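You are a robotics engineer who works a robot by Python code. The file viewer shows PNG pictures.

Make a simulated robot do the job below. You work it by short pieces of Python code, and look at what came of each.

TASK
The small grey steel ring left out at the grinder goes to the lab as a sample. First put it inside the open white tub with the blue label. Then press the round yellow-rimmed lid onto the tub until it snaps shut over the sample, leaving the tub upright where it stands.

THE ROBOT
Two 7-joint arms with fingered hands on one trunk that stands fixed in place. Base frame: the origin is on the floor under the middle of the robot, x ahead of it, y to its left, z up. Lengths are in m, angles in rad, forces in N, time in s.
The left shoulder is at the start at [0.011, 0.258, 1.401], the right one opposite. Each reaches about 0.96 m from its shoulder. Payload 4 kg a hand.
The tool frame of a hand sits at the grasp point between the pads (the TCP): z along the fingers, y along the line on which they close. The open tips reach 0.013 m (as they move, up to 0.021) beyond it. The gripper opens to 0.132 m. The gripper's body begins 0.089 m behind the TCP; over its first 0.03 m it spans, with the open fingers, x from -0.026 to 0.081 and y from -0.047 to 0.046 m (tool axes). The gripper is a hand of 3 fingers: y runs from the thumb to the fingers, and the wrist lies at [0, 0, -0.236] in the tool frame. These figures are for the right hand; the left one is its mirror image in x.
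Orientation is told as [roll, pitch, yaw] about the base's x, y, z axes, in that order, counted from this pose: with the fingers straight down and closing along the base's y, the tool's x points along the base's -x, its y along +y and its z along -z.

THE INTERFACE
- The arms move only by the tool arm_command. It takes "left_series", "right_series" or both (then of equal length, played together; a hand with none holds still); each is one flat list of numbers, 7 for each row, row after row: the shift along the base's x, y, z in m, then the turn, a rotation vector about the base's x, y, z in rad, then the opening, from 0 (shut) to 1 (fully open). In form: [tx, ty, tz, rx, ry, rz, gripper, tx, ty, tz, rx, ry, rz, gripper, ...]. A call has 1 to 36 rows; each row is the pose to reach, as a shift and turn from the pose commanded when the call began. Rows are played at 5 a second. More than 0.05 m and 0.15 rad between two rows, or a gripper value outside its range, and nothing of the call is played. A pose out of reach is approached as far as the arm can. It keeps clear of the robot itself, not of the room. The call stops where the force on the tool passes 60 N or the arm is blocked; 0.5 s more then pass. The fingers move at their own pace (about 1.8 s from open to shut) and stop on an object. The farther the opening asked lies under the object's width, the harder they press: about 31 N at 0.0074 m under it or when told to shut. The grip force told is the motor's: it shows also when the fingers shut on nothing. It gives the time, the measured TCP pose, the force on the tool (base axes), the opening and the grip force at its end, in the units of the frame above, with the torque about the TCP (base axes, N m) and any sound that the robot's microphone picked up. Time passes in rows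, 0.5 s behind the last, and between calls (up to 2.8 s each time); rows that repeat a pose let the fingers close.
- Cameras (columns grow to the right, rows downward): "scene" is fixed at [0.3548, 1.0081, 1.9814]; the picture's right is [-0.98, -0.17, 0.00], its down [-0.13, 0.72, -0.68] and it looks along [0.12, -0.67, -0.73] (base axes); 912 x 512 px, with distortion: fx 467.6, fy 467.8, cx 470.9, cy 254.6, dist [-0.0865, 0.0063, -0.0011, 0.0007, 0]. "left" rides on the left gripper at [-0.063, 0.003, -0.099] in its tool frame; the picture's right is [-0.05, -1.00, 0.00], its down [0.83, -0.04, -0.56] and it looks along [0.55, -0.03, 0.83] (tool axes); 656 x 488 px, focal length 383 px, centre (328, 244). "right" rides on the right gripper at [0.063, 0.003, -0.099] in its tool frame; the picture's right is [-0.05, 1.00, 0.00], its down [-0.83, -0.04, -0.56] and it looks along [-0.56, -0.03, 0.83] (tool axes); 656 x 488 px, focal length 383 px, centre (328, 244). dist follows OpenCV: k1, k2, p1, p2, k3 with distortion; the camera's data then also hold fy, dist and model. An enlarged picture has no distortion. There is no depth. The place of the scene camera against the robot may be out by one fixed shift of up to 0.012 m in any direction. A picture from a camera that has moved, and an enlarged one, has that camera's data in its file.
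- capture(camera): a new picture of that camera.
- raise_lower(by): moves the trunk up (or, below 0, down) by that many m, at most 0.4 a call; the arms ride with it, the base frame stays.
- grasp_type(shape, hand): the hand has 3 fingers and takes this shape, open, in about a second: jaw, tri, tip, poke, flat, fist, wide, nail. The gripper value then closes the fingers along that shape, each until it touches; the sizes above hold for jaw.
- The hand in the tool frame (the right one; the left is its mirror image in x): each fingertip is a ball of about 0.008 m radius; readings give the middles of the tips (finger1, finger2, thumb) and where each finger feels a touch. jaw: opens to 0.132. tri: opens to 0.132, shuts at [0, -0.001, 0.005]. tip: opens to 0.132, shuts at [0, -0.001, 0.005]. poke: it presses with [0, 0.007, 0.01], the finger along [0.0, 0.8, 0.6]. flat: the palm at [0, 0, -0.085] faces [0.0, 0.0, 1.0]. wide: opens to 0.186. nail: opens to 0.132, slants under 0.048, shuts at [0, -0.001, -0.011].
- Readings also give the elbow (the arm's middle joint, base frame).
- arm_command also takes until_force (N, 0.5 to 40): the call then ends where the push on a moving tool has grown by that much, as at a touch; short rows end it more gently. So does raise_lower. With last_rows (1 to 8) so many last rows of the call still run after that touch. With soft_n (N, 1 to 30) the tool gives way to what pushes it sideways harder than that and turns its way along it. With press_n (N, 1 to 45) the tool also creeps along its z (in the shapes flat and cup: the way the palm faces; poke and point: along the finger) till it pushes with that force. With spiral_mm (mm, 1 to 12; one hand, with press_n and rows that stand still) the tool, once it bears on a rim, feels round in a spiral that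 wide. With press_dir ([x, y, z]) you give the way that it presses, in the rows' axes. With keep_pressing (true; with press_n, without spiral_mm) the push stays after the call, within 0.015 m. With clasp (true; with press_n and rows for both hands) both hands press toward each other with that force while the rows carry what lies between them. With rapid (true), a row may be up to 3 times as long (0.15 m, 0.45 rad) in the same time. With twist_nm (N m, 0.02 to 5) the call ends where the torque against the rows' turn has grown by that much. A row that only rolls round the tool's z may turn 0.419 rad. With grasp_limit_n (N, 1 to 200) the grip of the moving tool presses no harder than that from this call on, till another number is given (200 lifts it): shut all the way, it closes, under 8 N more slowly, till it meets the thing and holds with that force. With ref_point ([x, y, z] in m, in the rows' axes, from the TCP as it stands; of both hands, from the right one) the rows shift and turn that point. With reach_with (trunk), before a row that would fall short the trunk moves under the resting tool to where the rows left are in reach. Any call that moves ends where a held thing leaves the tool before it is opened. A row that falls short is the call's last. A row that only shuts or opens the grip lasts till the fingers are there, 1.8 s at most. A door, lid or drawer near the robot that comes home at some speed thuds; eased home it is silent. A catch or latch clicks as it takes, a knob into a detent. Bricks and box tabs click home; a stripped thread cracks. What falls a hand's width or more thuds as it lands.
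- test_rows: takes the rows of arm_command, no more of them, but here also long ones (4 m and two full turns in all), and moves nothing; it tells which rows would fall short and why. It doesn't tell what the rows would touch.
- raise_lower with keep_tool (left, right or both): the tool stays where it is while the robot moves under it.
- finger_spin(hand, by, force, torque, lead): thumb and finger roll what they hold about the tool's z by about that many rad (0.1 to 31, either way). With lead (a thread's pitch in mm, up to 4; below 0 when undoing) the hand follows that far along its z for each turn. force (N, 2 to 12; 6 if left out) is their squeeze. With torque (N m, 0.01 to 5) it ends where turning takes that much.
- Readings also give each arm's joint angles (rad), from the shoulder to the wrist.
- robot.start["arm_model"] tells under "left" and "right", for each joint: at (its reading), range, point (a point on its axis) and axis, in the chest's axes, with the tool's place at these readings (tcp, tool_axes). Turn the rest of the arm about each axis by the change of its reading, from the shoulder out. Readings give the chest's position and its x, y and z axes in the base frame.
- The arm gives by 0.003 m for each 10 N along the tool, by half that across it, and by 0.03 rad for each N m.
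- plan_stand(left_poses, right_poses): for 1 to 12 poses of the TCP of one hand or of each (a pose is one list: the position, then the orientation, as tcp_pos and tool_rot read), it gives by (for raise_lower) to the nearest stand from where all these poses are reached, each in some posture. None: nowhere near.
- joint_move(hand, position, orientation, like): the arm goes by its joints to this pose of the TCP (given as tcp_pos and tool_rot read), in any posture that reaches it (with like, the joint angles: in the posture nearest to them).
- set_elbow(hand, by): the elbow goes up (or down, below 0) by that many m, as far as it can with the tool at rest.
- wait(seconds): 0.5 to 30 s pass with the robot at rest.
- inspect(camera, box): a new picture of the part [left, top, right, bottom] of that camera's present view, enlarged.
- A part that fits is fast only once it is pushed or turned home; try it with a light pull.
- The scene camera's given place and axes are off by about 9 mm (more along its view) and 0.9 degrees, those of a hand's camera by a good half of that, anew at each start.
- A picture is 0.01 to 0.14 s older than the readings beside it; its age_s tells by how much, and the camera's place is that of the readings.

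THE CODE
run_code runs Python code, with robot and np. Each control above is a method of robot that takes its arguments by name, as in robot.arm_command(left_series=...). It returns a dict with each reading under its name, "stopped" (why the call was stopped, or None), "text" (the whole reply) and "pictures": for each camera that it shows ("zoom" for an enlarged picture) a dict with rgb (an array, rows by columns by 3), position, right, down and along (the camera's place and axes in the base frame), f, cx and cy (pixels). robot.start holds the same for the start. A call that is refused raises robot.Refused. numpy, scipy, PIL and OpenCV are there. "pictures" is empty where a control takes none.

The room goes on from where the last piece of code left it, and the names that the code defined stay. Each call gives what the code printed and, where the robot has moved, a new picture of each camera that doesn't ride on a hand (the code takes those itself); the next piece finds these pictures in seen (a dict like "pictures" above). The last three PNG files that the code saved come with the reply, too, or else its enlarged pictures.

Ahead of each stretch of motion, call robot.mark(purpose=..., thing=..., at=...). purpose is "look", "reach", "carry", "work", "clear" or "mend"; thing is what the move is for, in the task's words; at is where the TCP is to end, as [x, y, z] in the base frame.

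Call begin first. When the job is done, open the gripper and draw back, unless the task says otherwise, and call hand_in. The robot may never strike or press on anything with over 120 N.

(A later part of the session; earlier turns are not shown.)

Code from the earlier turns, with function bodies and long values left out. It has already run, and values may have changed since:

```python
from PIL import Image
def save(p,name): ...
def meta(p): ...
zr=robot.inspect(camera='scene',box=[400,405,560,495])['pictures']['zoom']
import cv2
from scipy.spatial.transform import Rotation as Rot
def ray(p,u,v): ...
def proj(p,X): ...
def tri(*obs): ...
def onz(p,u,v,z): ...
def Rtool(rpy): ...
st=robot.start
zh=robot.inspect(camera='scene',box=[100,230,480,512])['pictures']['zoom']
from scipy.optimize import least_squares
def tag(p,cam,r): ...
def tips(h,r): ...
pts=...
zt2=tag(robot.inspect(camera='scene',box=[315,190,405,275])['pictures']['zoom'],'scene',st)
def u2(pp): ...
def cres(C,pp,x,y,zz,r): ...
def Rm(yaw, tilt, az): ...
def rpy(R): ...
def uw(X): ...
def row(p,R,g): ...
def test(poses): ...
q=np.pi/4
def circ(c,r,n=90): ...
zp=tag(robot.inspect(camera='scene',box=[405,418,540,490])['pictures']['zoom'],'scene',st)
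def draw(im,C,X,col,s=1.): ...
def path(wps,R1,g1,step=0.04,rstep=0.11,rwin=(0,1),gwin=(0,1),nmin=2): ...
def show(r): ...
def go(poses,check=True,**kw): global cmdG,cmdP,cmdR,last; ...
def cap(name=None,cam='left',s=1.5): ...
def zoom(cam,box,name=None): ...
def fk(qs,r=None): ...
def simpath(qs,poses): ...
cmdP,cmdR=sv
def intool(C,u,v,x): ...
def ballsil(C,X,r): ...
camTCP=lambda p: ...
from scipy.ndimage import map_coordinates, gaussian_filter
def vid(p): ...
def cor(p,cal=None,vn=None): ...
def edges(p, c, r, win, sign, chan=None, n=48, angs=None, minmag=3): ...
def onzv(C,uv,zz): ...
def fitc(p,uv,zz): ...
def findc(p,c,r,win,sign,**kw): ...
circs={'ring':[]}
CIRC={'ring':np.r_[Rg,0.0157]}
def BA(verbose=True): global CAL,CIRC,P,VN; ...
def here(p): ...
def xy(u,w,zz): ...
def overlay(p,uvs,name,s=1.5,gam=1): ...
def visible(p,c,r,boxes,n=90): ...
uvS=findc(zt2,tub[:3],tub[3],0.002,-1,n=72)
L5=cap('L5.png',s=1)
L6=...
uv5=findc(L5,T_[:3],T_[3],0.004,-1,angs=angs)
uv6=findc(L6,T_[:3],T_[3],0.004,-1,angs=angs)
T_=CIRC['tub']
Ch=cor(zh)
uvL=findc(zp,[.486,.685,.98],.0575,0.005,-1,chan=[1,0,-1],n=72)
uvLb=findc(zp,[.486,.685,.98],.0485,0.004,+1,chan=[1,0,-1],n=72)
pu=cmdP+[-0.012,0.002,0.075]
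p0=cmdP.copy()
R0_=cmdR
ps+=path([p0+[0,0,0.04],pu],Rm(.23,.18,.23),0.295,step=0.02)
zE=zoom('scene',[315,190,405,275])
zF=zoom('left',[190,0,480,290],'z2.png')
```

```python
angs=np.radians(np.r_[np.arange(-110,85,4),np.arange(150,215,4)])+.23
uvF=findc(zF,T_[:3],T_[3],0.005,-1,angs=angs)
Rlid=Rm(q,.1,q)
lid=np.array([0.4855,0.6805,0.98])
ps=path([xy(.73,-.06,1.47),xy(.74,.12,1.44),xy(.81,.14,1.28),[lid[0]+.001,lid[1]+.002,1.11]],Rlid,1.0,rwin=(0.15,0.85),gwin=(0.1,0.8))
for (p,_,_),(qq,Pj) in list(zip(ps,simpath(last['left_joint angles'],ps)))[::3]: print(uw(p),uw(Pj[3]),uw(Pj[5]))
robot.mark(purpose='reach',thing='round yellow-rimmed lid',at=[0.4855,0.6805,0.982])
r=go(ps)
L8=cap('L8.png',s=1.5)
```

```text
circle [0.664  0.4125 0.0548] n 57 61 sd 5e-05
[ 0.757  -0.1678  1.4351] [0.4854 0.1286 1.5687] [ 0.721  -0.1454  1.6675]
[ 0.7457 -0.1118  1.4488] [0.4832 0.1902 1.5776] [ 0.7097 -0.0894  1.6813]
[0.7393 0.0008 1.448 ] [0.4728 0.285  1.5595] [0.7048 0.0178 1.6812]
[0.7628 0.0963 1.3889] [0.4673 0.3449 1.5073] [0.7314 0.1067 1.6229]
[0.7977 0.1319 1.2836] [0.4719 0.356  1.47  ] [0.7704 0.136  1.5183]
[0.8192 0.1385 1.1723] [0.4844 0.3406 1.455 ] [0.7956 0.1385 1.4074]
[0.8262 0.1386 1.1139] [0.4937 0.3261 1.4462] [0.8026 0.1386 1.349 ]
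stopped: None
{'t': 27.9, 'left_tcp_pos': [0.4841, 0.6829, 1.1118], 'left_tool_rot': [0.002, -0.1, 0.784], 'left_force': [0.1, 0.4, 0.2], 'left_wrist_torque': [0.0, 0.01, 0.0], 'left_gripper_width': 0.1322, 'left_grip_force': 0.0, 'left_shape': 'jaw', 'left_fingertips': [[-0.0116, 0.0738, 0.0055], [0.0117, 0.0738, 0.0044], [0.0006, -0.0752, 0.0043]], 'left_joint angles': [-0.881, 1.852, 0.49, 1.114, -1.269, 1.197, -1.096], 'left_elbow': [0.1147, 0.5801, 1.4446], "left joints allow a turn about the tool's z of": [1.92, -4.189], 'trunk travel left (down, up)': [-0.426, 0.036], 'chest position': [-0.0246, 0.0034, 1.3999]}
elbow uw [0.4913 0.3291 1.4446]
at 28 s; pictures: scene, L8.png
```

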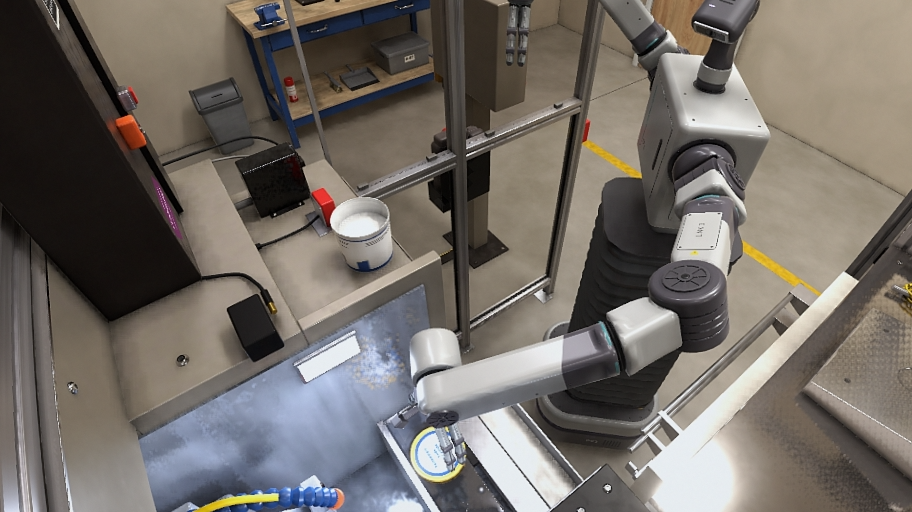

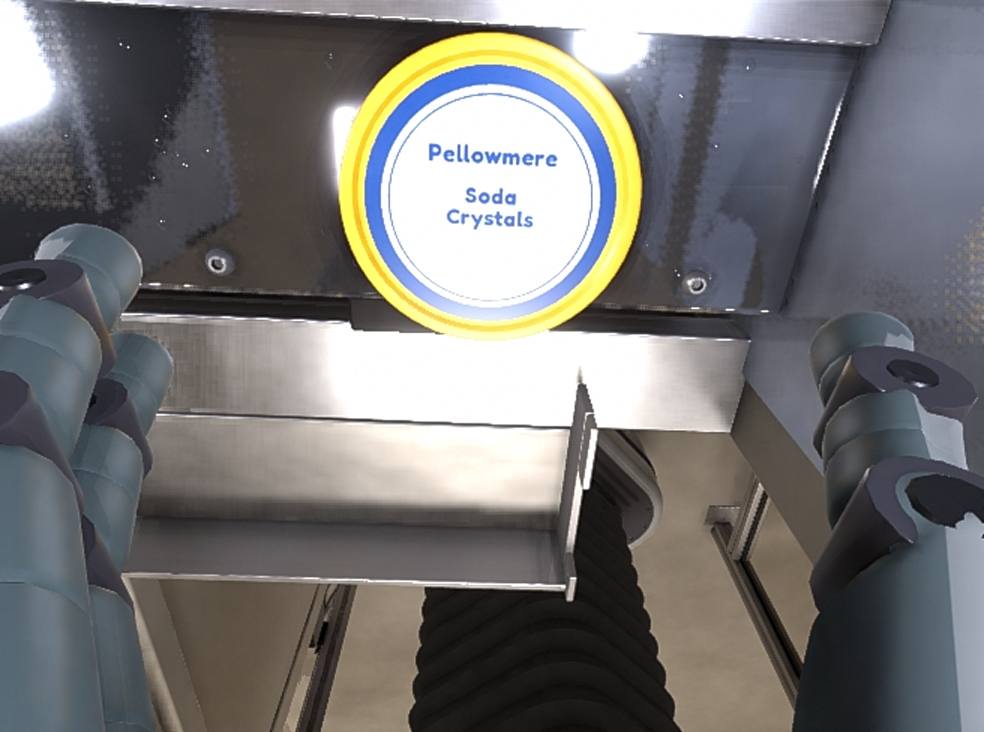

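```python
zI=zoom('left',[190,10,470,240])
zJ=zoom('scene',[315,190,405,275])
uvS2=findc(zJ,T_[:3],T_[3],0.004,-1,n=72); findc(zt2,T_[:3],T_[3],0.002,-1,n=72)
# blue ring's outer edge (blue -> yellow)
c0=onz(cor(zp),338/1.5,372/1.5,.98); uvLb=findc(zp,c0,.0445,0.003,+1,chan=[1,0,-1],n=72)
c1=onz(cor(L8),490/1.5,193/1.5,.98); uvIb=findc(zI,c1,.0445,0.004,+1,chan=[1,0,-1],n=72)
uvIo=findc(zI,c1,.056,0.004,-1,chan=[1,0,-1],n=72)
uvLo=findc(zp,c0,.0565,0.003,-1,chan=[1,0,-1],n=72)
overlay(zI,[uvIb,uvIo],'z2.png',s=2); overlay(zp,[uvLb,uvLo],'z3.png')
```

```text
circle [0.6649 0.413  0.0545] n 67 72 sd 6e-05
circle [0.6672 0.412  0.0546] n 70 72 sd 6e-05
circle [0.4848 0.6779 0.0488] n 72 72 sd 4e-05
circle [0.4862 0.6823 0.0451] n 38 46 sd 0.00056
circle [0.4829 0.6786 0.0594] n 71 72 sd 7e-05
circle [0.4848 0.6778 0.0582] n 67 72 sd 5e-05
at 28 s; pictures: z2.png, z3.png
```

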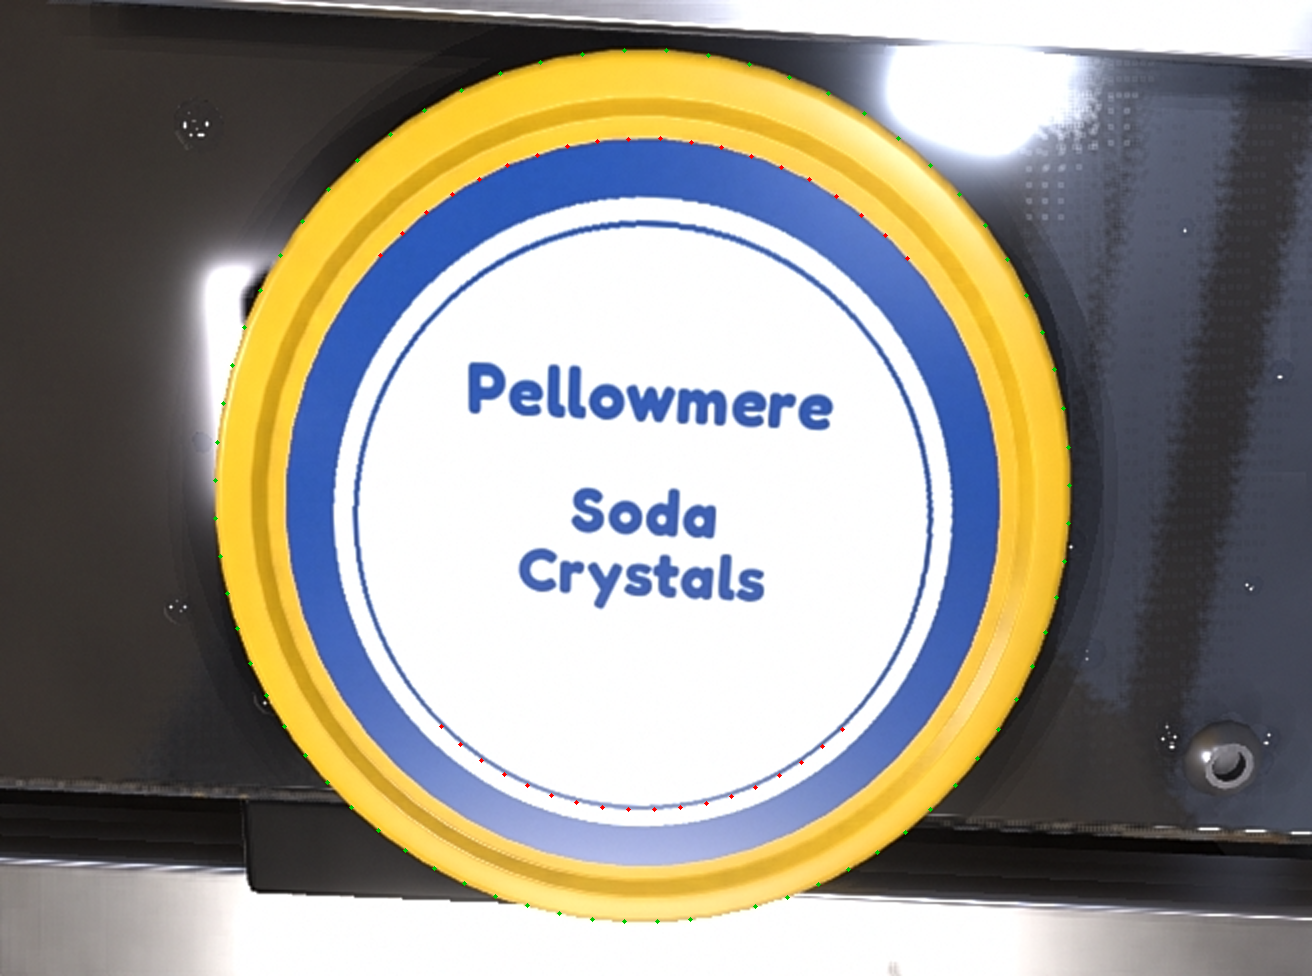

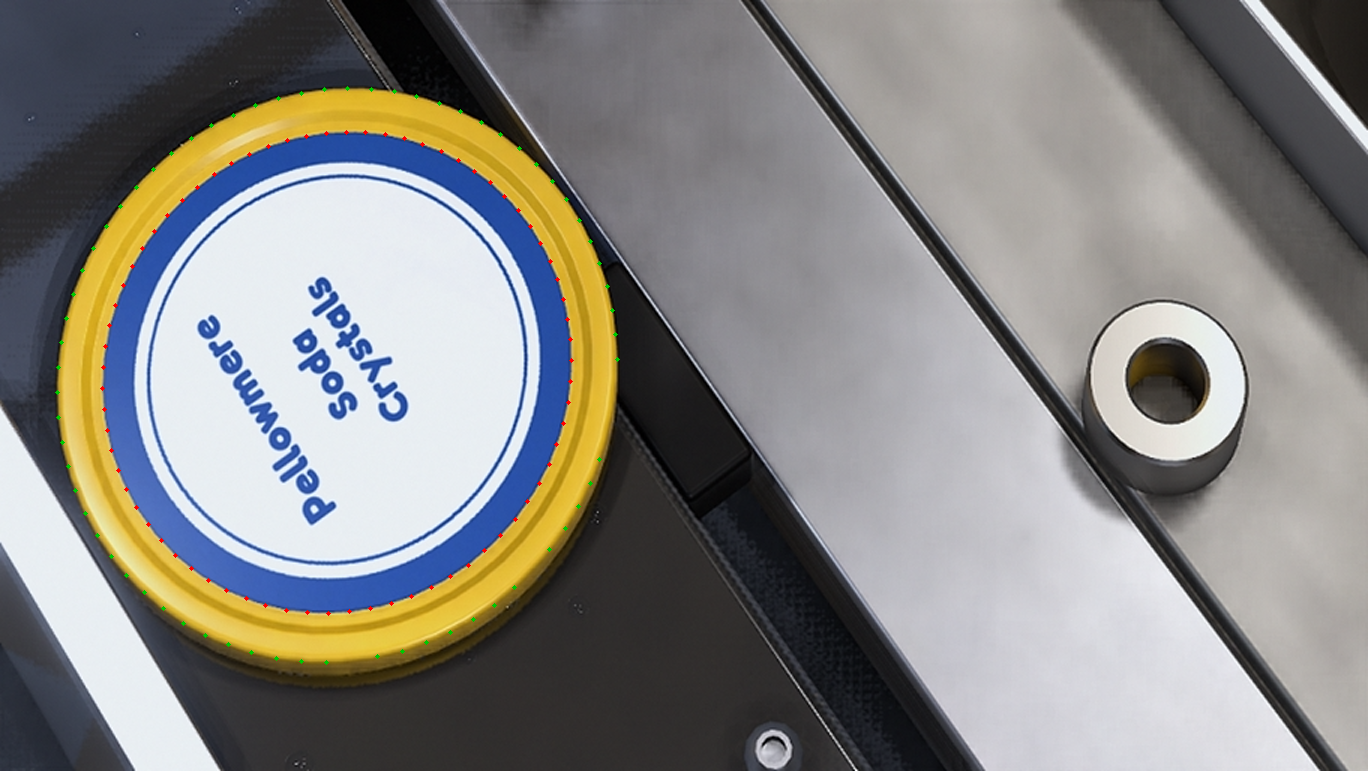

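```python
uvIb=findc(zI,[.4829,.6786,.98],.0498,0.002,+1,chan=[1,0,-1],n=72)
circs['lid']=[(zp,uvLb),(zI,uvIb)]; CIRC['lid']=np.array([.484,.679,.985,.0485])
pts['dropA']=[(zp,577/1.5,607/1.5),(zI,176/2,608/2)]
pts['dropB']=[(zp,300/1.5,762/1.5),(zI,196/2,124/2)]
pts['screwA']=[(zp,773/1.5,748/1.5),(L8,217/1.5,264/1.5)]
pts['screwB']=[(zr,170,45),(zI,1228/2,765/2)]
circs['tub2']=[(zJ,uvS2),(zF,uvF)]; CIRC['tub2']=np.array([.6645,.4128,1.3827,.0546])
BA()
Ld=CIRC['lid']
print(fitc(zI,uvIo,Ld[2]-.002)[0],fitc(zp,uvLo,Ld[2]-.002)[0],here(L8),cmdP)
zK=tag(zp,'scene',st)
im=cv2.resize(zp['rgb'][330:480,90:420],None,fx=4,fy=4,interpolation=cv2.INTER_CUBIC); im=(255*(im/255.)**0.7).astype(np.uint8)
for dz,col in((0,(255,0,0)),(.005,(0,255,0)),(.010,(0,128,255)),(.015,(255,0,255))):
    for a in (proj(cor(zp),circ(Ld[:3]-[0,0,dz],.0577,120))-[90,330]+.5)*4: cv2.circle(im,(int(a[0]),int(a[1])),1,col,-1)
Image.fromarray(im).save('z2.png')
```

```text
circle [0.483  0.6786 0.0497] n 72 72 sd 4e-05
cost 18.534925751348528 {'scene': array([ 0.0038,  0.0082,  0.0096, -0.0089,  0.0014,  0.015 ]), 'left': array([ 0.0012,  0.0003,  0.0054, -0.0052, -0.    ,  0.    ]), 'right': array([-0.0005,  0.0002, -0.0021,  0.0042, -0.0019,  0.0017])}
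views [[-0.0, -0.9, -0.3, 0.4, -0.0, 0.0], [0.4, 0.8, 0.7, -0.7, 0.3, 0.1], [-0.3, 0.1, -0.4, -0.1, -0.4, -0.1], [0.0, -0.1, -0.0, 0.1, 0.0, -0.0], [-0.4, -0.6, 0.1, 0.3, -0.1, -0.0], [0.7, 0.1, 0.9, 0.0, 0.3, 0.1], [-0.7, -0.8, -0.5, 0.1, -0.2, -0.0], [-0.1, 0.9, -0.1, -0.3, -0.0, 0.0], [-0.1, 0.0, -0.1, 0.3, -0.1, 0.1]]
known [[-1.5, 0.8], [0.2, 1.3], [-0.3, 0.3], [0.4, -0.4], [-0.1, -0.4], [0.4, 0.7], [0.5, 1.2]]
trayc [0.3775 0.5018 0.9974] [0.0012 0.0013 0.0032] [[-0.0, -0.5], [1.1, 0.0]]
s1 [0.8689 0.2892 1.2796] [0.0024 0.0029 0.0029] [[-0.0, 0.0], [0.1, 0.1]]
s2 [0.9121 0.3315 1.2796] [0.0026 0.0029 0.003 ] [[-0.0, 0.1], [0.1, 0.1]]
dropA [0.427  0.7163 0.979 ] [0.0013 0.0011 0.0028] [[0.2, -0.2], [-0.0, -0.1]]
dropB [0.4763 0.7541 0.9801] [0.0011 0.0012 0.0028] [[-0.4, 0.2], [-0.0, 0.1]]
screwA [0.3843 0.737  0.982 ] [0.0014 0.0011 0.0024] [[-0.1, 0.1], [0.0, 0.1]]
screwB [0.5257 0.5961 0.9818] [0.0012 0.0038 0.0073] [[-0.3, -0.5], [-0.1, -0.0]]
ring [0.3139 0.6518 0.9756 0.0087] [0.001  0.001  0.0021 0.0001] [[-0.35, 0.19], [0.13, 0.03], [0.08, 0.03], [-0.01, 0.01]]
tub [0.6672 0.4118 1.3827 0.0546] [0.0008 0.0009 0.001  0.0002] [[0.01, 0.04], [-0.05, 0.05], [-0.0, 0.05], [-0.0, 0.05]]
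lid [0.4841 0.6798 0.986  0.0484] [0.0011 0.0011 0.0021 0.0003] [[0.05, 0.06], [-0.0, 0.04]]
tub2 [0.6647 0.4131 1.383  0.0545] [0.0009 0.0011 0.0012 0.0002] [[-0.02, 0.06], [0.0, 0.04]]
[0.4837 0.6794 0.0584] [0.4844 0.679  0.0579] [0.4836 0.681  1.1102] [0.4865 0.6825 1.11  ]
at 28 s; pictures: z2.png
```

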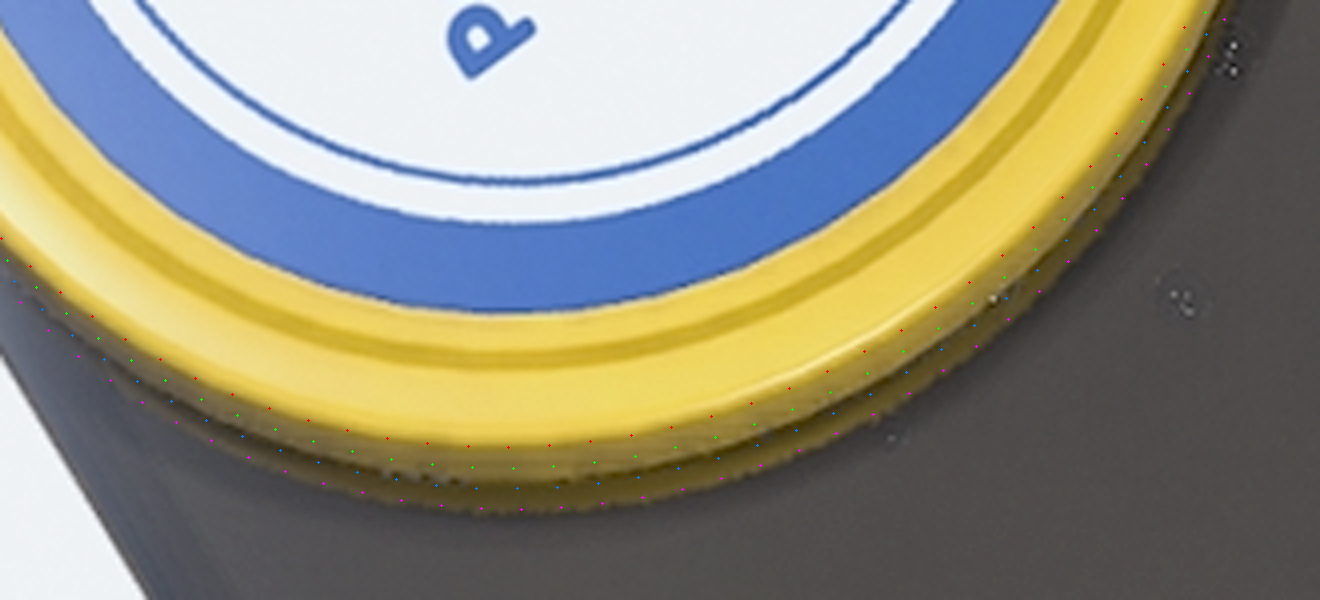

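```python
T2=CIRC['tub2']
for az in(0.1,-0.1):
  for tilt in(.04,.06,.08,.10,.12):
    out=[]
    for zz in(1.39,1.40,1.415):
      t=test([(xy(.76,.13,1.4),Rm(.6,.1,.6),.9),(xy(.72,-.05,1.45),Rm(.3,.2,.3),.9),([T2[0]+.002,T2[1]+.002,1.42],Rm(az,.17,az),.9),([T2[0]+.002,T2[1]+.002,zz],Rm(az,tilt,az),.9)])['text'].split('\n')[0]
      out.append('ok' if t.startswith('every') else t[27:110])
    print(az,tilt,out)
```

```text
0.1 0.04 [' row 4 (row 4: joint 1, 2 at its end (1 is at the shoulder); short by 0.007 m and 0', ' row 4 (row 4: joint 1, 2 at its end (1 is at the shoulder); short by 0.007 m and 0', ' row 4 (row 4: joint 2 at its end (1 is at the shoulder); short by 0.003 m and 0.08']
0.1 0.06 ['ok', ' row 4 (row 4: joint 1, 2 at its end (1 is at the shoulder); short by 0.006 m and 0', 'ok']
0.1 0.08 ['ok', 'ok', 'ok']
0.1 0.1 ['ok', 'ok', 'ok']
0.1 0.12 ['ok', 'ok', 'ok']
-0.1 0.04 [' row 4 (row 4: joint 1, 2 at its end (1 is at the shoulder); short by 0.007 m and 0', ' row 4 (row 4: joint 1, 2 at its end (1 is at the shoulder); short by 0.007 m and 0', ' row 4 (row 4: joint 2 at its end (1 is at the shoulder); short by 0.003 m and 0.08']
-0.1 0.06 ['ok', ' row 4 (row 4: joint 2 at its end (1 is at the shoulder); short by 0.007 m and 0.03', 'ok']
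-0.1 0.08 ['ok', 'ok', 'ok']
-0.1 0.1 ['ok', 'ok', 'ok']
-0.1 0.12 ['ok', 'ok', 'ok']
at 28 s; pictures: scene
```

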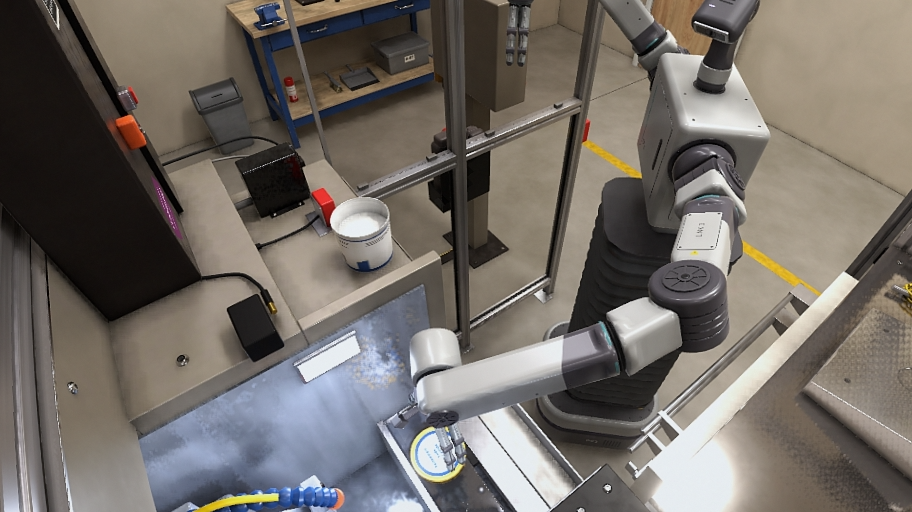

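```python
Rlid=Rm(q,.08,q)
pe=cmdP+np.array([Ld[0]-.0003,Ld[1]-.0003,0.9985])-here(L8)
r=go(path([pe],Rlid,1.0,step=0.028))
L9=cap('L9.png',s=1.5)
uv9=findc(L9,Ld[:3],Ld[3],0.003,+1,chan=[1,0,-1],n=72)
print(here(L9),Ld)
```

```text
stopped: None
{'t': 29.5, 'left_tcp_pos': [0.4853, 0.6806, 0.9992], 'left_tool_rot': [0.001, -0.079, 0.785], 'left_force': [-1.3, -0.4, 0.8], 'left_wrist_torque': [0.02, 0.03, -0.05], 'left_gripper_width': 0.1322, 'left_grip_force': 0.0, 'left_shape': 'jaw', 'left_fingertips': [[-0.0116, 0.0738, 0.0055], [0.0117, 0.0738, 0.0044], [0.0006, -0.0752, 0.0043]], 'left_joint angles': [-1.152, 2.044, 0.243, 1.019, -0.812, 0.866, -1.246], 'left_elbow': [0.1717, 0.5565, 1.4423], "left joints allow a turn about the tool's z of": [1.745, -4.887], 'trunk travel left (down, up)': [-0.426, 0.036], 'chest position': [-0.0249, 0.003, 1.4034]}
elbow uw [0.5149 0.2721 1.4423]
circle [0.484  0.6801 0.0483] n 72 72 sd 5e-05
[0.4842 0.6789 0.9984] [0.4841 0.6798 0.986  0.0484]
at 29 s; pictures: scene, L9.png
```

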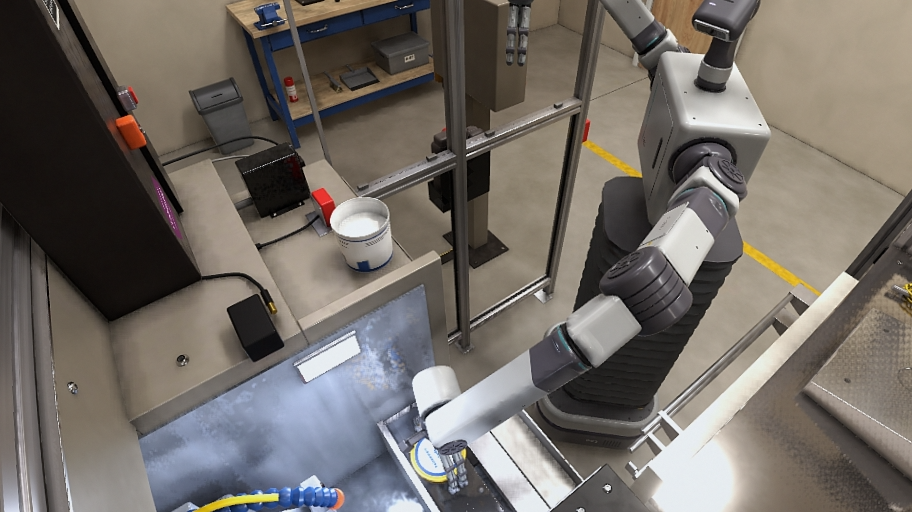

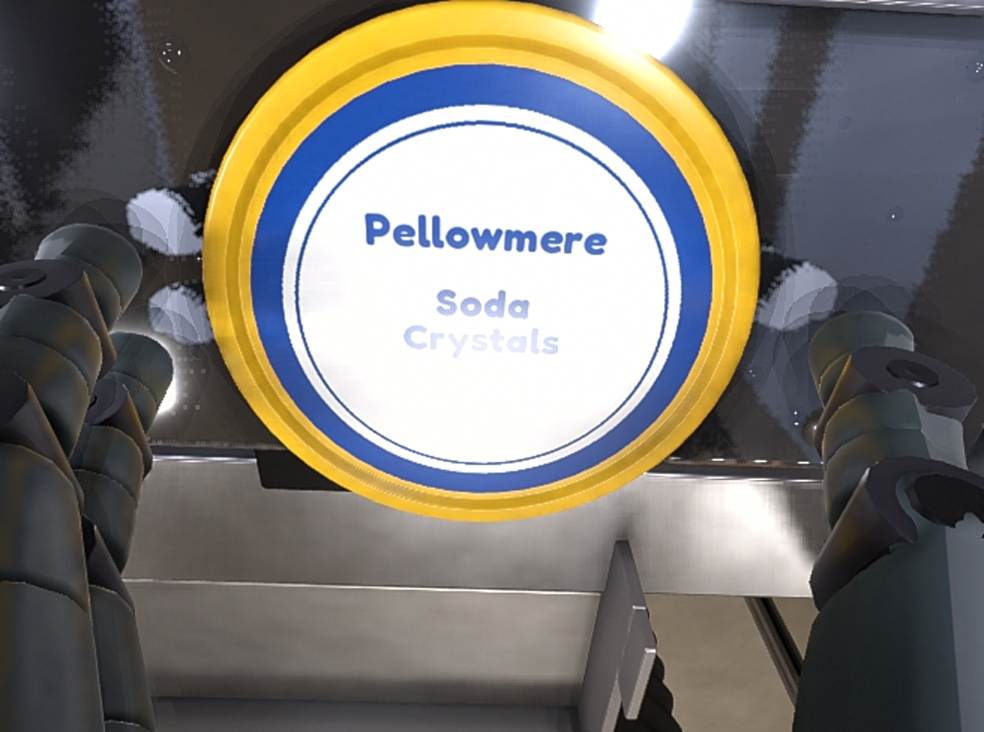

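```python
circs['lid'].append((L9,uv9))
p0=cmdP+[-0.0004,0.0007,0]
r=go([(p0-[0,0,0.002*i],Rlid,1.0) for i in range(1,7)],until_force=3.0)
```

```text
stopped: stopped in row 6 (left hand): the force on the tool changed by as much as was asked; the commanded pose now lies on the row's line, as far along as the tool got
{'t': 31.2, 'left_tcp_pos': [0.4854, 0.6798, 0.9908], 'left_tool_rot': [0.003, -0.079, 0.785], 'left_force': [1.2, -0.3, 2.3], 'left_wrist_torque': [0.04, 0.08, 0.02], 'left_gripper_width': 0.1322, 'left_grip_force': 0.0, 'left_shape': 'jaw', 'left_fingertips': [[-0.0116, 0.0738, 0.0055], [0.0117, 0.0738, 0.0044], [0.0, -0.0748, 0.0039]], 'left_touch': [None, [0.012, 0.0743, 0.0116], [0.0003, -0.0747, 0.013]], 'left_joint angles': [-1.148, 2.107, 0.112, 1.026, -0.653, 0.803, -1.306], 'left_elbow': [0.1825, 0.5488, 1.4489], "left joints allow a turn about the tool's z of": [1.571, -4.887], 'trunk travel left (down, up)': [-0.429, 0.032], 'chest position': [-0.0256, 0.0021, 1.4042], 'stopped in row 6 (left hand)': "the force on the tool changed by as much as was asked; the commanded pose now lies on the row's line, as far along as the tool got"}
elbow uw [0.5171 0.259  1.4489]
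at 31 s; pictures: scene
```

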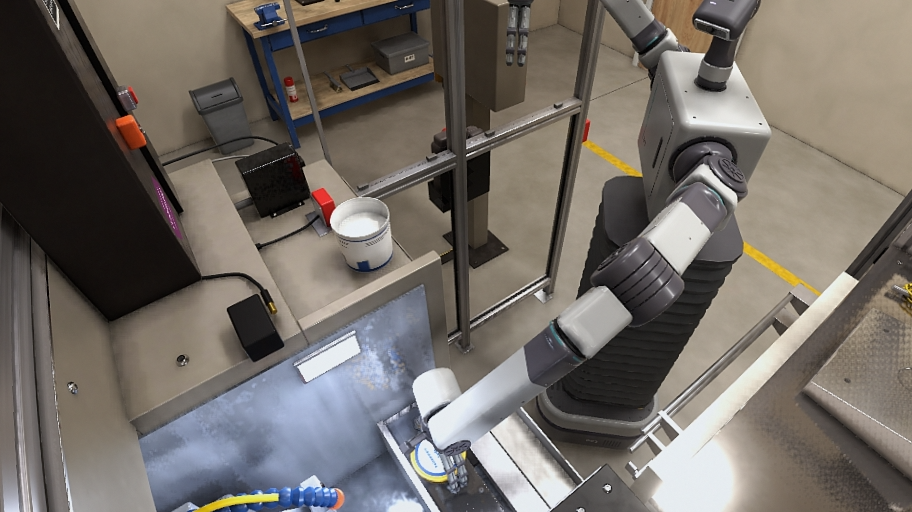

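```python
r=go([(cmdP,cmdR,0.0)]*4,grasp_limit_n=10,press_n=3)
L10=cap('L10.png',s=1.5)
```

```text
stopped: None
{'t': 33.0, 'left_tcp_pos': [0.4847, 0.6801, 0.9923], 'left_tool_rot': [0.005, -0.078, 0.784], 'left_force': [-0.3, -0.6, 3.7], 'left_mean force': [-0.58, 0.55, 3.08], 'left_wrist_torque': [0.09, 0.2, 0.08], 'left_gripper_width': 0.1105, 'left_grip_force': 10.5, 'left_shape': 'jaw', 'left_fingertips': [[-0.0115, 0.0632, 0.0047], [0.0118, 0.063, 0.0041], [-0.0004, -0.0663, 0.0039]], 'left_touch': [[-0.0098, 0.0576, 0.0053], [0.0134, 0.0629, 0.0083], [-0.0001, -0.0595, 0.0044]], 'left_joint angles': [-1.152, 2.11, 0.112, 1.021, -0.651, 0.806, -1.306], 'left_elbow': [0.1857, 0.5486, 1.4466], "left joints allow a turn about the tool's z of": [1.571, -4.887], 'trunk travel left (down, up)': [-0.429, 0.032], 'chest position': [-0.0258, 0.0017, 1.4042]}
elbow uw [0.5192 0.2566 1.4466]
at 33 s; pictures: scene, L10.png
```

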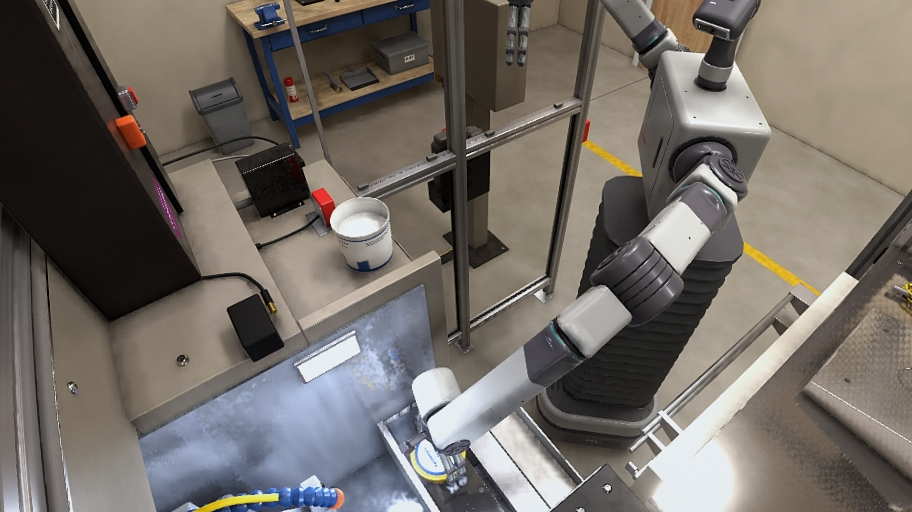

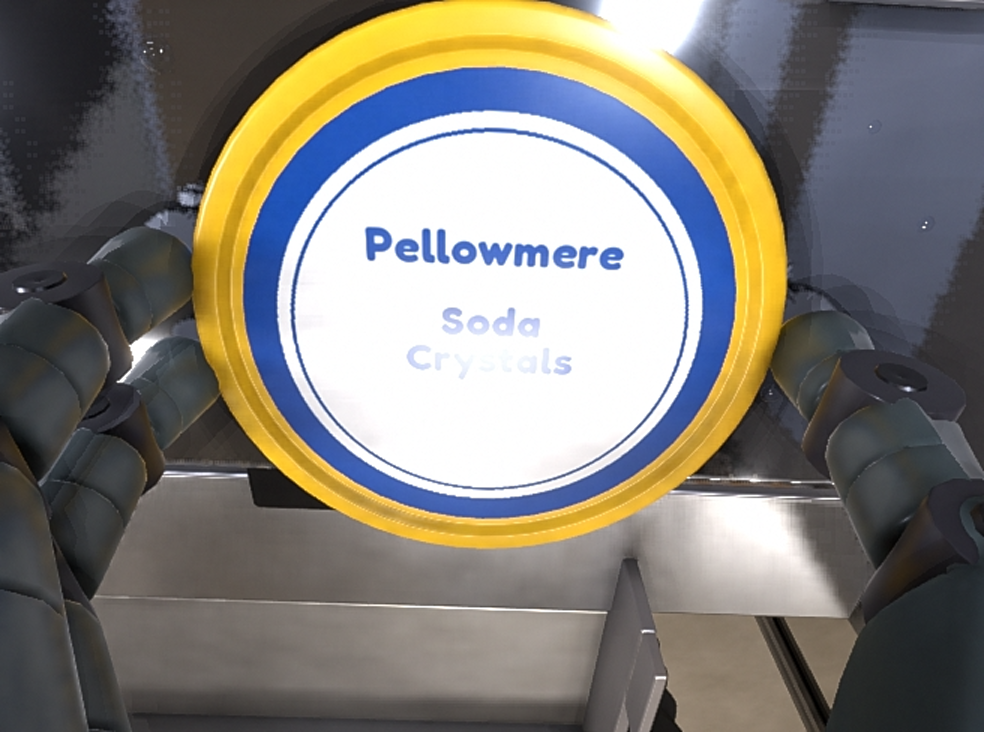

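```python
def fit3d(p,uv,r,c0,n0=(0,0)):
    C=cor(p); x=(uv[:,0]-C['cx'])/C['f']; y=(uv[:,1]-C['cy'])/C['f']; d=np.outer(x,C['right'])+np.outer(y,C['down'])+C['along']
    def res(v):
        n=np.array([v[3],v[4],1.]);n/=np.linalg.norm(n); t=((v[:3]-C['position'])@n)/(d@n); X=C['position']+d*t[:,None]
        return np.linalg.norm(X-v[:3],axis=1)-r
    s=least_squares(res,np.r_[c0,n0],loss='cauchy',f_scale=1e-4,x_scale=[.001,.001,.001,.01,.01]); return s.x,np.std(s.fun)
def edges3(p,c,n,r,win,sign,chan,N=120,angs=None):
    C=cor(p); img=gaussian_filter(p['rgb'].astype(float)@np.array(chan,float),0.8); n=np.array(n)/np.linalg.norm(n)
    a=np.cross([0,1,0],n);a/=np.linalg.norm(a);b=np.cross(n,a); out=[]
    for t in (np.linspace(0,2*np.pi,N,endpoint=False) if angs is None else angs):
        rr=r+np.linspace(-win,win,121); uv=proj(C,c+np.outer(rr,np.cos(t)*a+np.sin(t)*b))
        if uv.min()<2 or uv[:,0].max()>img.shape[1]-3 or uv[:,1].max()>img.shape[0]-3: continue
        g=np.gradient(map_coordinates(img,[uv[:,1],uv[:,0]],order=3))*sign; i=g.argmax()
        if 0<i<120: out.append(uv[i])
    return np.array(out)
lidT=np.array([0,-.001,.005]); lidN=np.array([0.08,0,-1.])
def lidpose(p):
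    global lidT,lidN
    H=here(p); c=H+p['R']@lidT; n=p['R']@lidN; n/=n[2]
    for w in(.003,.0012):
        uv=edges3(p,c,n,Ld[3],w,+1,[1,0,-1]); x,sd=fit3d(p,uv,Ld[3],c,n[:2]); c=x[:3]; n=np.array([x[3],x[4],1])
    lidT=(c-H)@p['R']; lidN=n@p['R']/np.linalg.norm(n)
    print('lid',c,'normal',n[:2],'sd',round(sd,5),'n',len(uv),'in tool',lidT,lidN); return c,n
lidpose(L10)
robot.mark(purpose='carry',thing='round yellow-rimmed lid',at=[float(T2[0]),float(T2[1]),1.395])
r=go([(cmdP+[0,0,d],Rlid,0.0) for d in(.003,.009,.018,.03,.042,.05)])
L11=cap('L11.png',s=1); lidpose(L11)
```

```text
lid [0.4854 0.6798 0.9828] normal [-0.1134 -0.0365] sd 0.00043 n 87 in tool [ 0.0001 -0.0008  0.0078] [ 0.0276  0.0589 -0.9979]
stopped: None
{'t': 34.8, 'left_tcp_pos': [0.4842, 0.6816, 1.0405], 'left_tool_rot': [-0.008, -0.079, 0.788], 'left_force': [-0.4, -0.4, 0.0], 'left_wrist_torque': [-0.02, -0.01, 0.0], 'left_gripper_width': 0.1093, 'left_grip_force': 9.9, 'left_shape': 'jaw', 'left_fingertips': [[-0.0119, 0.0627, 0.0058], [0.0121, 0.0616, 0.0053], [-0.0004, -0.0663, 0.0039]], 'left_touch': [[-0.0096, 0.0566, 0.0063], [0.0095, 0.0555, 0.005], [-0.0009, -0.0593, 0.0043]], 'left_joint angles': [-0.965, 2.094, 0.021, 1.086, -0.698, 0.862, -1.279], 'left_elbow': [0.1679, 0.5511, 1.4763], "left joints allow a turn about the tool's z of": [1.745, -4.887], 'trunk travel left (down, up)': [-0.429, 0.032], 'chest position': [-0.0258, 0.0028, 1.4082]}
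elbow uw [0.5084 0.271  1.4763]
lid [0.4845 0.6805 1.0327] normal [-0.1198 -0.0409] sd 0.00043 n 85 in tool [-0.0006 -0.0012  0.0082] [ 0.0339  0.0477 -0.9983]
at 35 s; pictures: scene, L11.png
```

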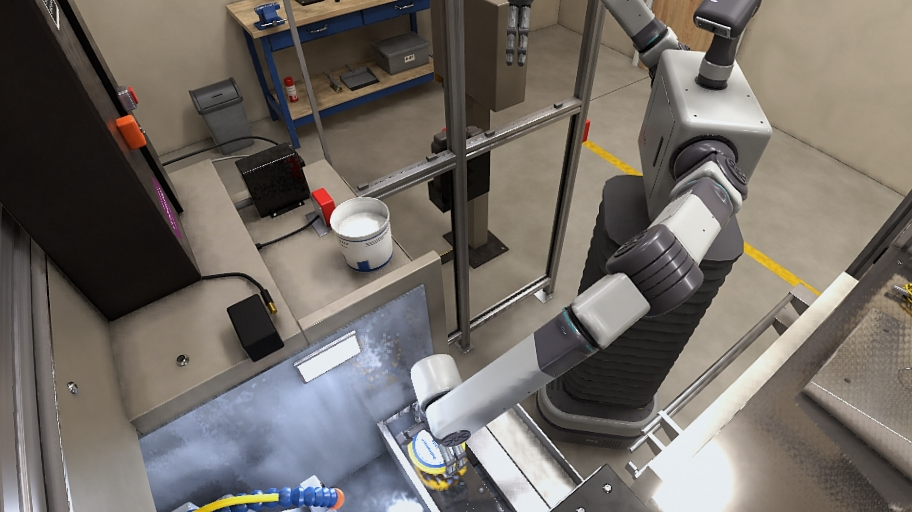

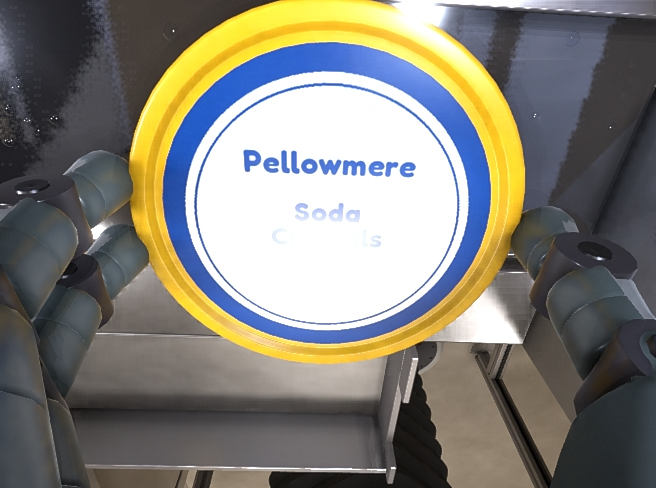

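```python
lidT=np.array([0,-.001,.005]); lidN=np.array([-0.08,0,-1.])
lidpose(L10); lidpose(L10); ref=(lidT.copy(),lidN.copy()); lidpose(L11); c,n=lidpose(L11)
overlay(L11,[edges3(L11,c,n,Ld[3],.001,1,[1,0,-1])],'z2.png')
print(fit3d(L9,uv9,Ld[3],Ld[:3]),fit3d(zI,uvIb,Ld[3],Ld[:3]),fit3d(zp,uvLb,Ld[3],Ld[:3]))
print('tub',fit3d(zF,uvF,T2[3],T2[:3]),fit3d(zJ,uvS2,T2[3],T2[:3]),fit3d(L5,uv5,T2[3],T_[:3]))
```

```text
lid [0.4853 0.6796 0.9866] normal [ 0.0131 -0.0028] sd 3e-05 n 120 in tool [ 0.     -0.0009  0.004 ] [-0.0852 -0.0063 -0.9963]
lid [0.4853 0.6796 0.9866] normal [ 0.0132 -0.0028] sd 3e-05 n 120 in tool [ 0.     -0.0009  0.004 ] [-0.0853 -0.0063 -0.9963]
lid [0.4843 0.6803 1.0364] normal [-0.0015  0.0083] sd 3e-05 n 120 in tool [-0.0006 -0.0013  0.0045] [-0.0837 -0.0011 -0.9965]
lid [0.4843 0.6803 1.0364] normal [-0.0015  0.0082] sd 3e-05 n 120 in tool [-0.0006 -0.0013  0.0045] [-0.0836 -0.0011 -0.9965]
(array([ 0.484 ,  0.6799,  0.9857,  0.0034, -0.0026]), np.float64(3.4955406844048624e-05)) (array([0.4841, 0.6798, 0.9859, 0.0032, 0.0016]), np.float64(3.6603472709202824e-05)) (array([ 0.4839,  0.6803,  0.9875,  0.0008, -0.0031]), np.float64(3.827959196895397e-05))
tub (array([0.6648, 0.4131, 1.3829, 0.0074, 0.0016]), np.float64(3.4394653875881354e-05)) (array([ 0.6646,  0.4134,  1.3833,  0.0013, -0.0009]), np.float64(4.1775371334916774e-05)) (array([ 0.6672,  0.4118,  1.3829, -0.0013,  0.0003]), np.float64(4.660841698293975e-05))
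at 35 s; pictures: z2.png
```

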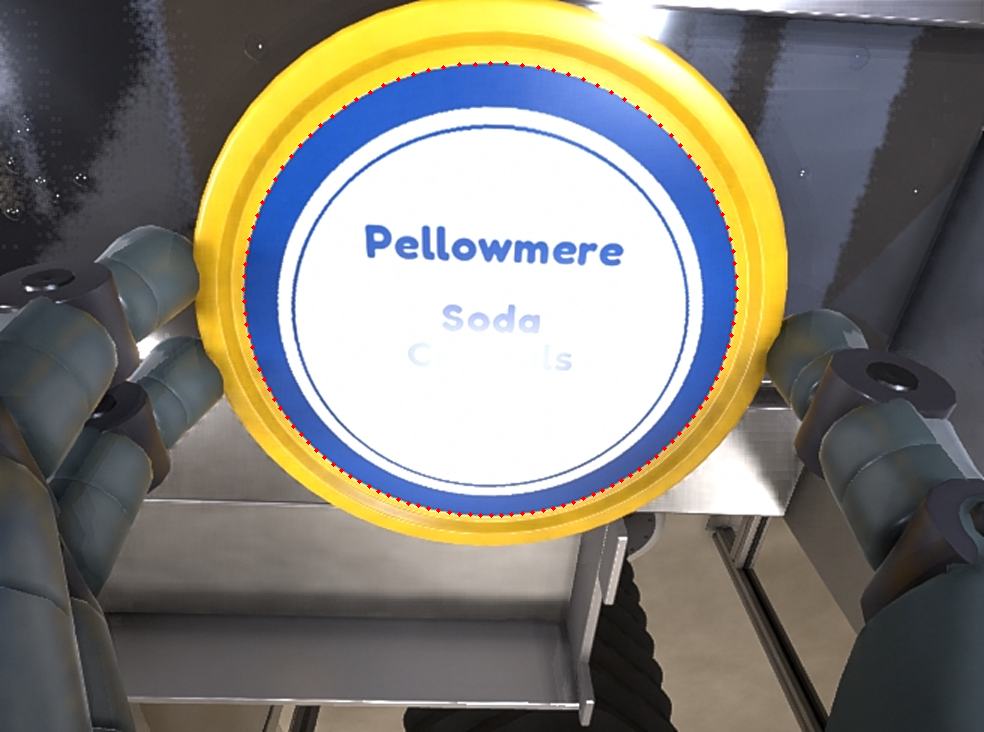

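```python
az=0.1; Rcap=Rm(az,.084,az)
Rc=Rcap.as_matrix()@np.diag([-1,1,-1.])
tcp_cap=np.array([T2[0],T2[1],0])-Rc@lidT*[1,1,0]
off=np.array([0.0015,0.0008,0])
ph=tcp_cap+off+[0,0,1.413]
ps=path([cmdP+[-.005,-.005,0.12],xy(.77,.14,1.38),xy(.74,.05,1.46),xy(.74,-.11,1.455),ph+[0,0,.02],ph],Rcap,0.0,rwin=(0.15,0.9),step=0.033)
N=len(ps); out=[]
for i,(p,R_,g) in enumerate(ps):
    f=(i+1)/N; b=0.07*np.sin(np.pi*np.clip((f-0.35)/0.65,0,1))**2
    out.append((p,R_*Rot.from_rotvec([0,-b,0]),g))
ps=out
for (p,R_,_),(qq,Pj) in list(zip(ps,simpath(last['left_joint angles'],ps)))[::3]: print(uw(p),R_.as_euler('xyz'),uw(Pj[3]))
r=go(ps)
if r: L12=cap('L12.png',s=1); c,n=lidpose(L12); zL=zoom('scene',[310,165,410,275],'z2.png')
```

```text
[0.8235 0.1382 1.0446] [-0.     -0.08    0.7854] [0.5121 0.2664 1.4785]
[0.8209 0.1382 1.0794] [-0.     -0.08    0.7854] [0.5043 0.2762 1.4978]
[0.8123 0.1379 1.1555] [-0.     -0.0801  0.7702] [0.4841 0.2948 1.5353]
[0.796  0.135  1.2516] [-0.0002 -0.0809  0.6396] [0.4564 0.313  1.5724]
[0.7749 0.1229 1.346 ] [-0.0003 -0.1009  0.5091] [0.4295 0.3201 1.6044]
[0.752  0.077  1.4268] [-0.0003 -0.1363  0.3786] [0.4142 0.3023 1.6329]
[ 0.7415 -0.0143  1.4545] [-0.0002 -0.1531  0.248 ] [0.4244 0.2446 1.6474]
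[ 0.7473 -0.1089  1.4489] [-0.     -0.1357  0.1205] [0.4463 0.1625 1.6346]
[ 0.7606 -0.1667  1.43  ] [ 0.     -0.1012  0.1   ] [0.4631 0.0927 1.5975]
[ 0.7638 -0.1768  1.413 ] [ 0.    -0.084  0.1  ] [0.468  0.0792 1.5835]
stopped: None
{'t': 41.0, 'left_tcp_pos': [0.6657, 0.4158, 1.4089], 'left_tool_rot': [-0.007, -0.088, 0.099], 'left_force': [-0.2, 0.2, 0.0], 'left_wrist_torque': [0.01, 0.02, 0.05], 'left_gripper_width': 0.1092, 'left_grip_force': 10.1, 'left_shape': 'jaw', 'left_fingertips': [[-0.0119, 0.0627, 0.0058], [0.0121, 0.0616, 0.0053], [-0.0004, -0.0663, 0.0039]], 'left_touch': [[-0.0096, 0.0561, 0.0058], [0.0097, 0.0554, 0.0049], [-0.0002, -0.0595, 0.0043]], 'left_joint angles': [-1.157, 2.546, 1.428, 0.534, -1.471, 1.817, -1.541], 'left_elbow': [0.287, 0.4239, 1.5248], "left joints allow a turn about the tool's z of": [1.396, -4.538], 'trunk travel left (down, up)': [-0.429, 0.032], 'chest position': [-0.0238, 0.0013, 1.4055]}
elbow uw [0.5027 0.0968 1.5248]
lid [0.6651 0.4144 1.4046] normal [-0.0067  0.0023] sd 3e-05 n 120 in tool [-0.0009 -0.0012  0.0043] [-0.0815 -0.004  -0.9967]
at 41 s; pictures: scene, L12.png, z2.png
```

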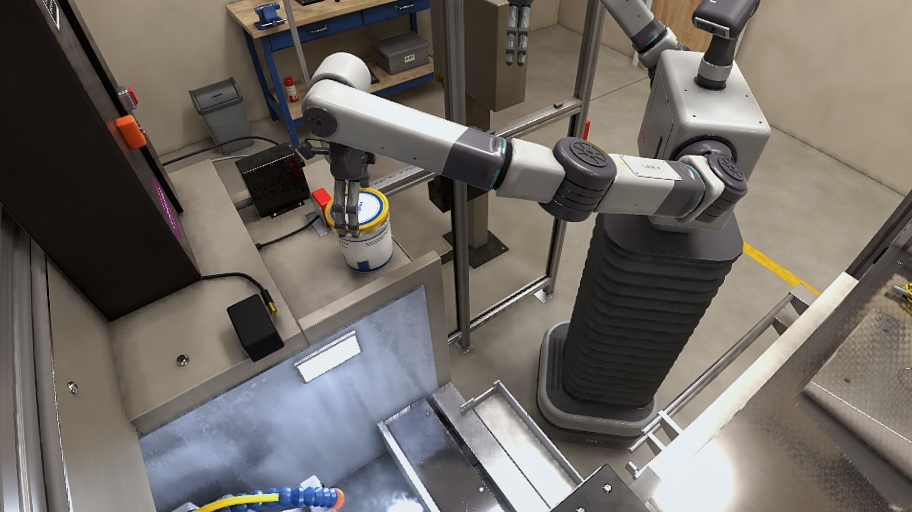

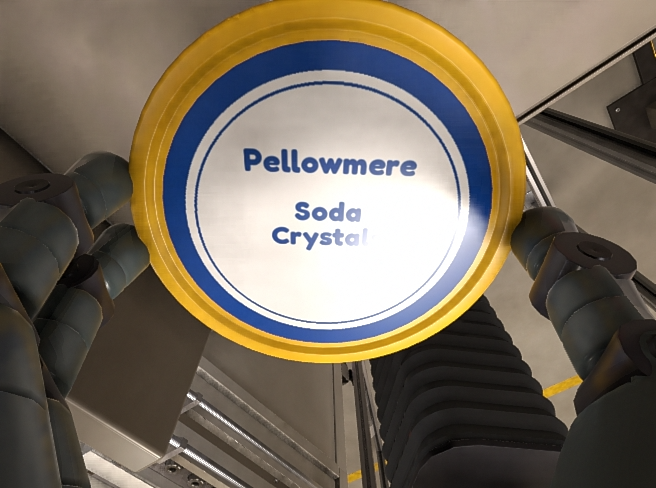

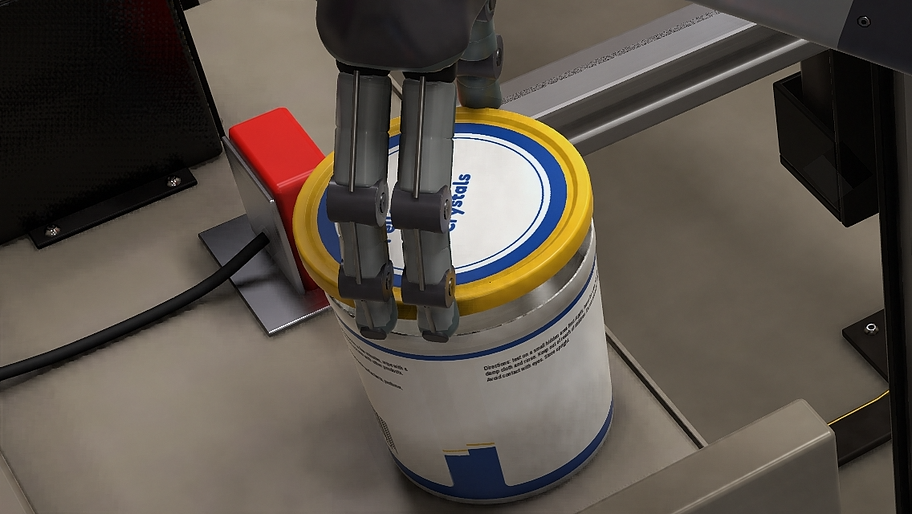

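```python
zM=zoom('scene',[318,180,402,245])
def lid_scene(p,c,n,angs):
    for w in(.003,.0012):
        uv=edges3(p,c,n,Ld[3],w,+1,[1,0,-1],angs=angs); x,e=fitc(p,uv,c[2]); c=np.r_[x[:2],c[2]]
    ok=abs(e)<0.0002; print('scene lid',x,ok.sum(),len(ok),e[ok].std()); return uv[ok]
angs=np.radians(np.r_[np.arange(-8,25,3),np.arange(112,262,3)])
uvM=lid_scene(zM,c,n,angs)
print(fit3d(zM,uvM,Ld[3],c))
for dz in(-.002,0,.002): print(dz,fitc(zM,uvM,c[2]+dz)[0])
overlay(zM,[uvM,proj(cor(zM),circ(T2[:3],T2[3],60))],'z2.png')
print(here(L12),last['left_tcp_pos'],cmdP,fk(last['left_joint angles'])[0])
```

```text
scene lid [0.6656 0.4149 0.0486] 56 61 8.763440257289353e-05
(array([ 0.6654,  0.4151,  1.405 , -0.0057,  0.0053]), np.float64(3.551000801947587e-05))
-0.002 [0.6667 0.4128 0.0488]
0 [0.6656 0.4149 0.0486]
0.002 [0.6644 0.417  0.0484]
[0.6637 0.4155 1.4088] [0.6657, 0.4158, 1.4089] [0.6651 0.4151 1.413 ] [0.6625 0.4131 1.4114]
at 41 s; pictures: z2.png
```

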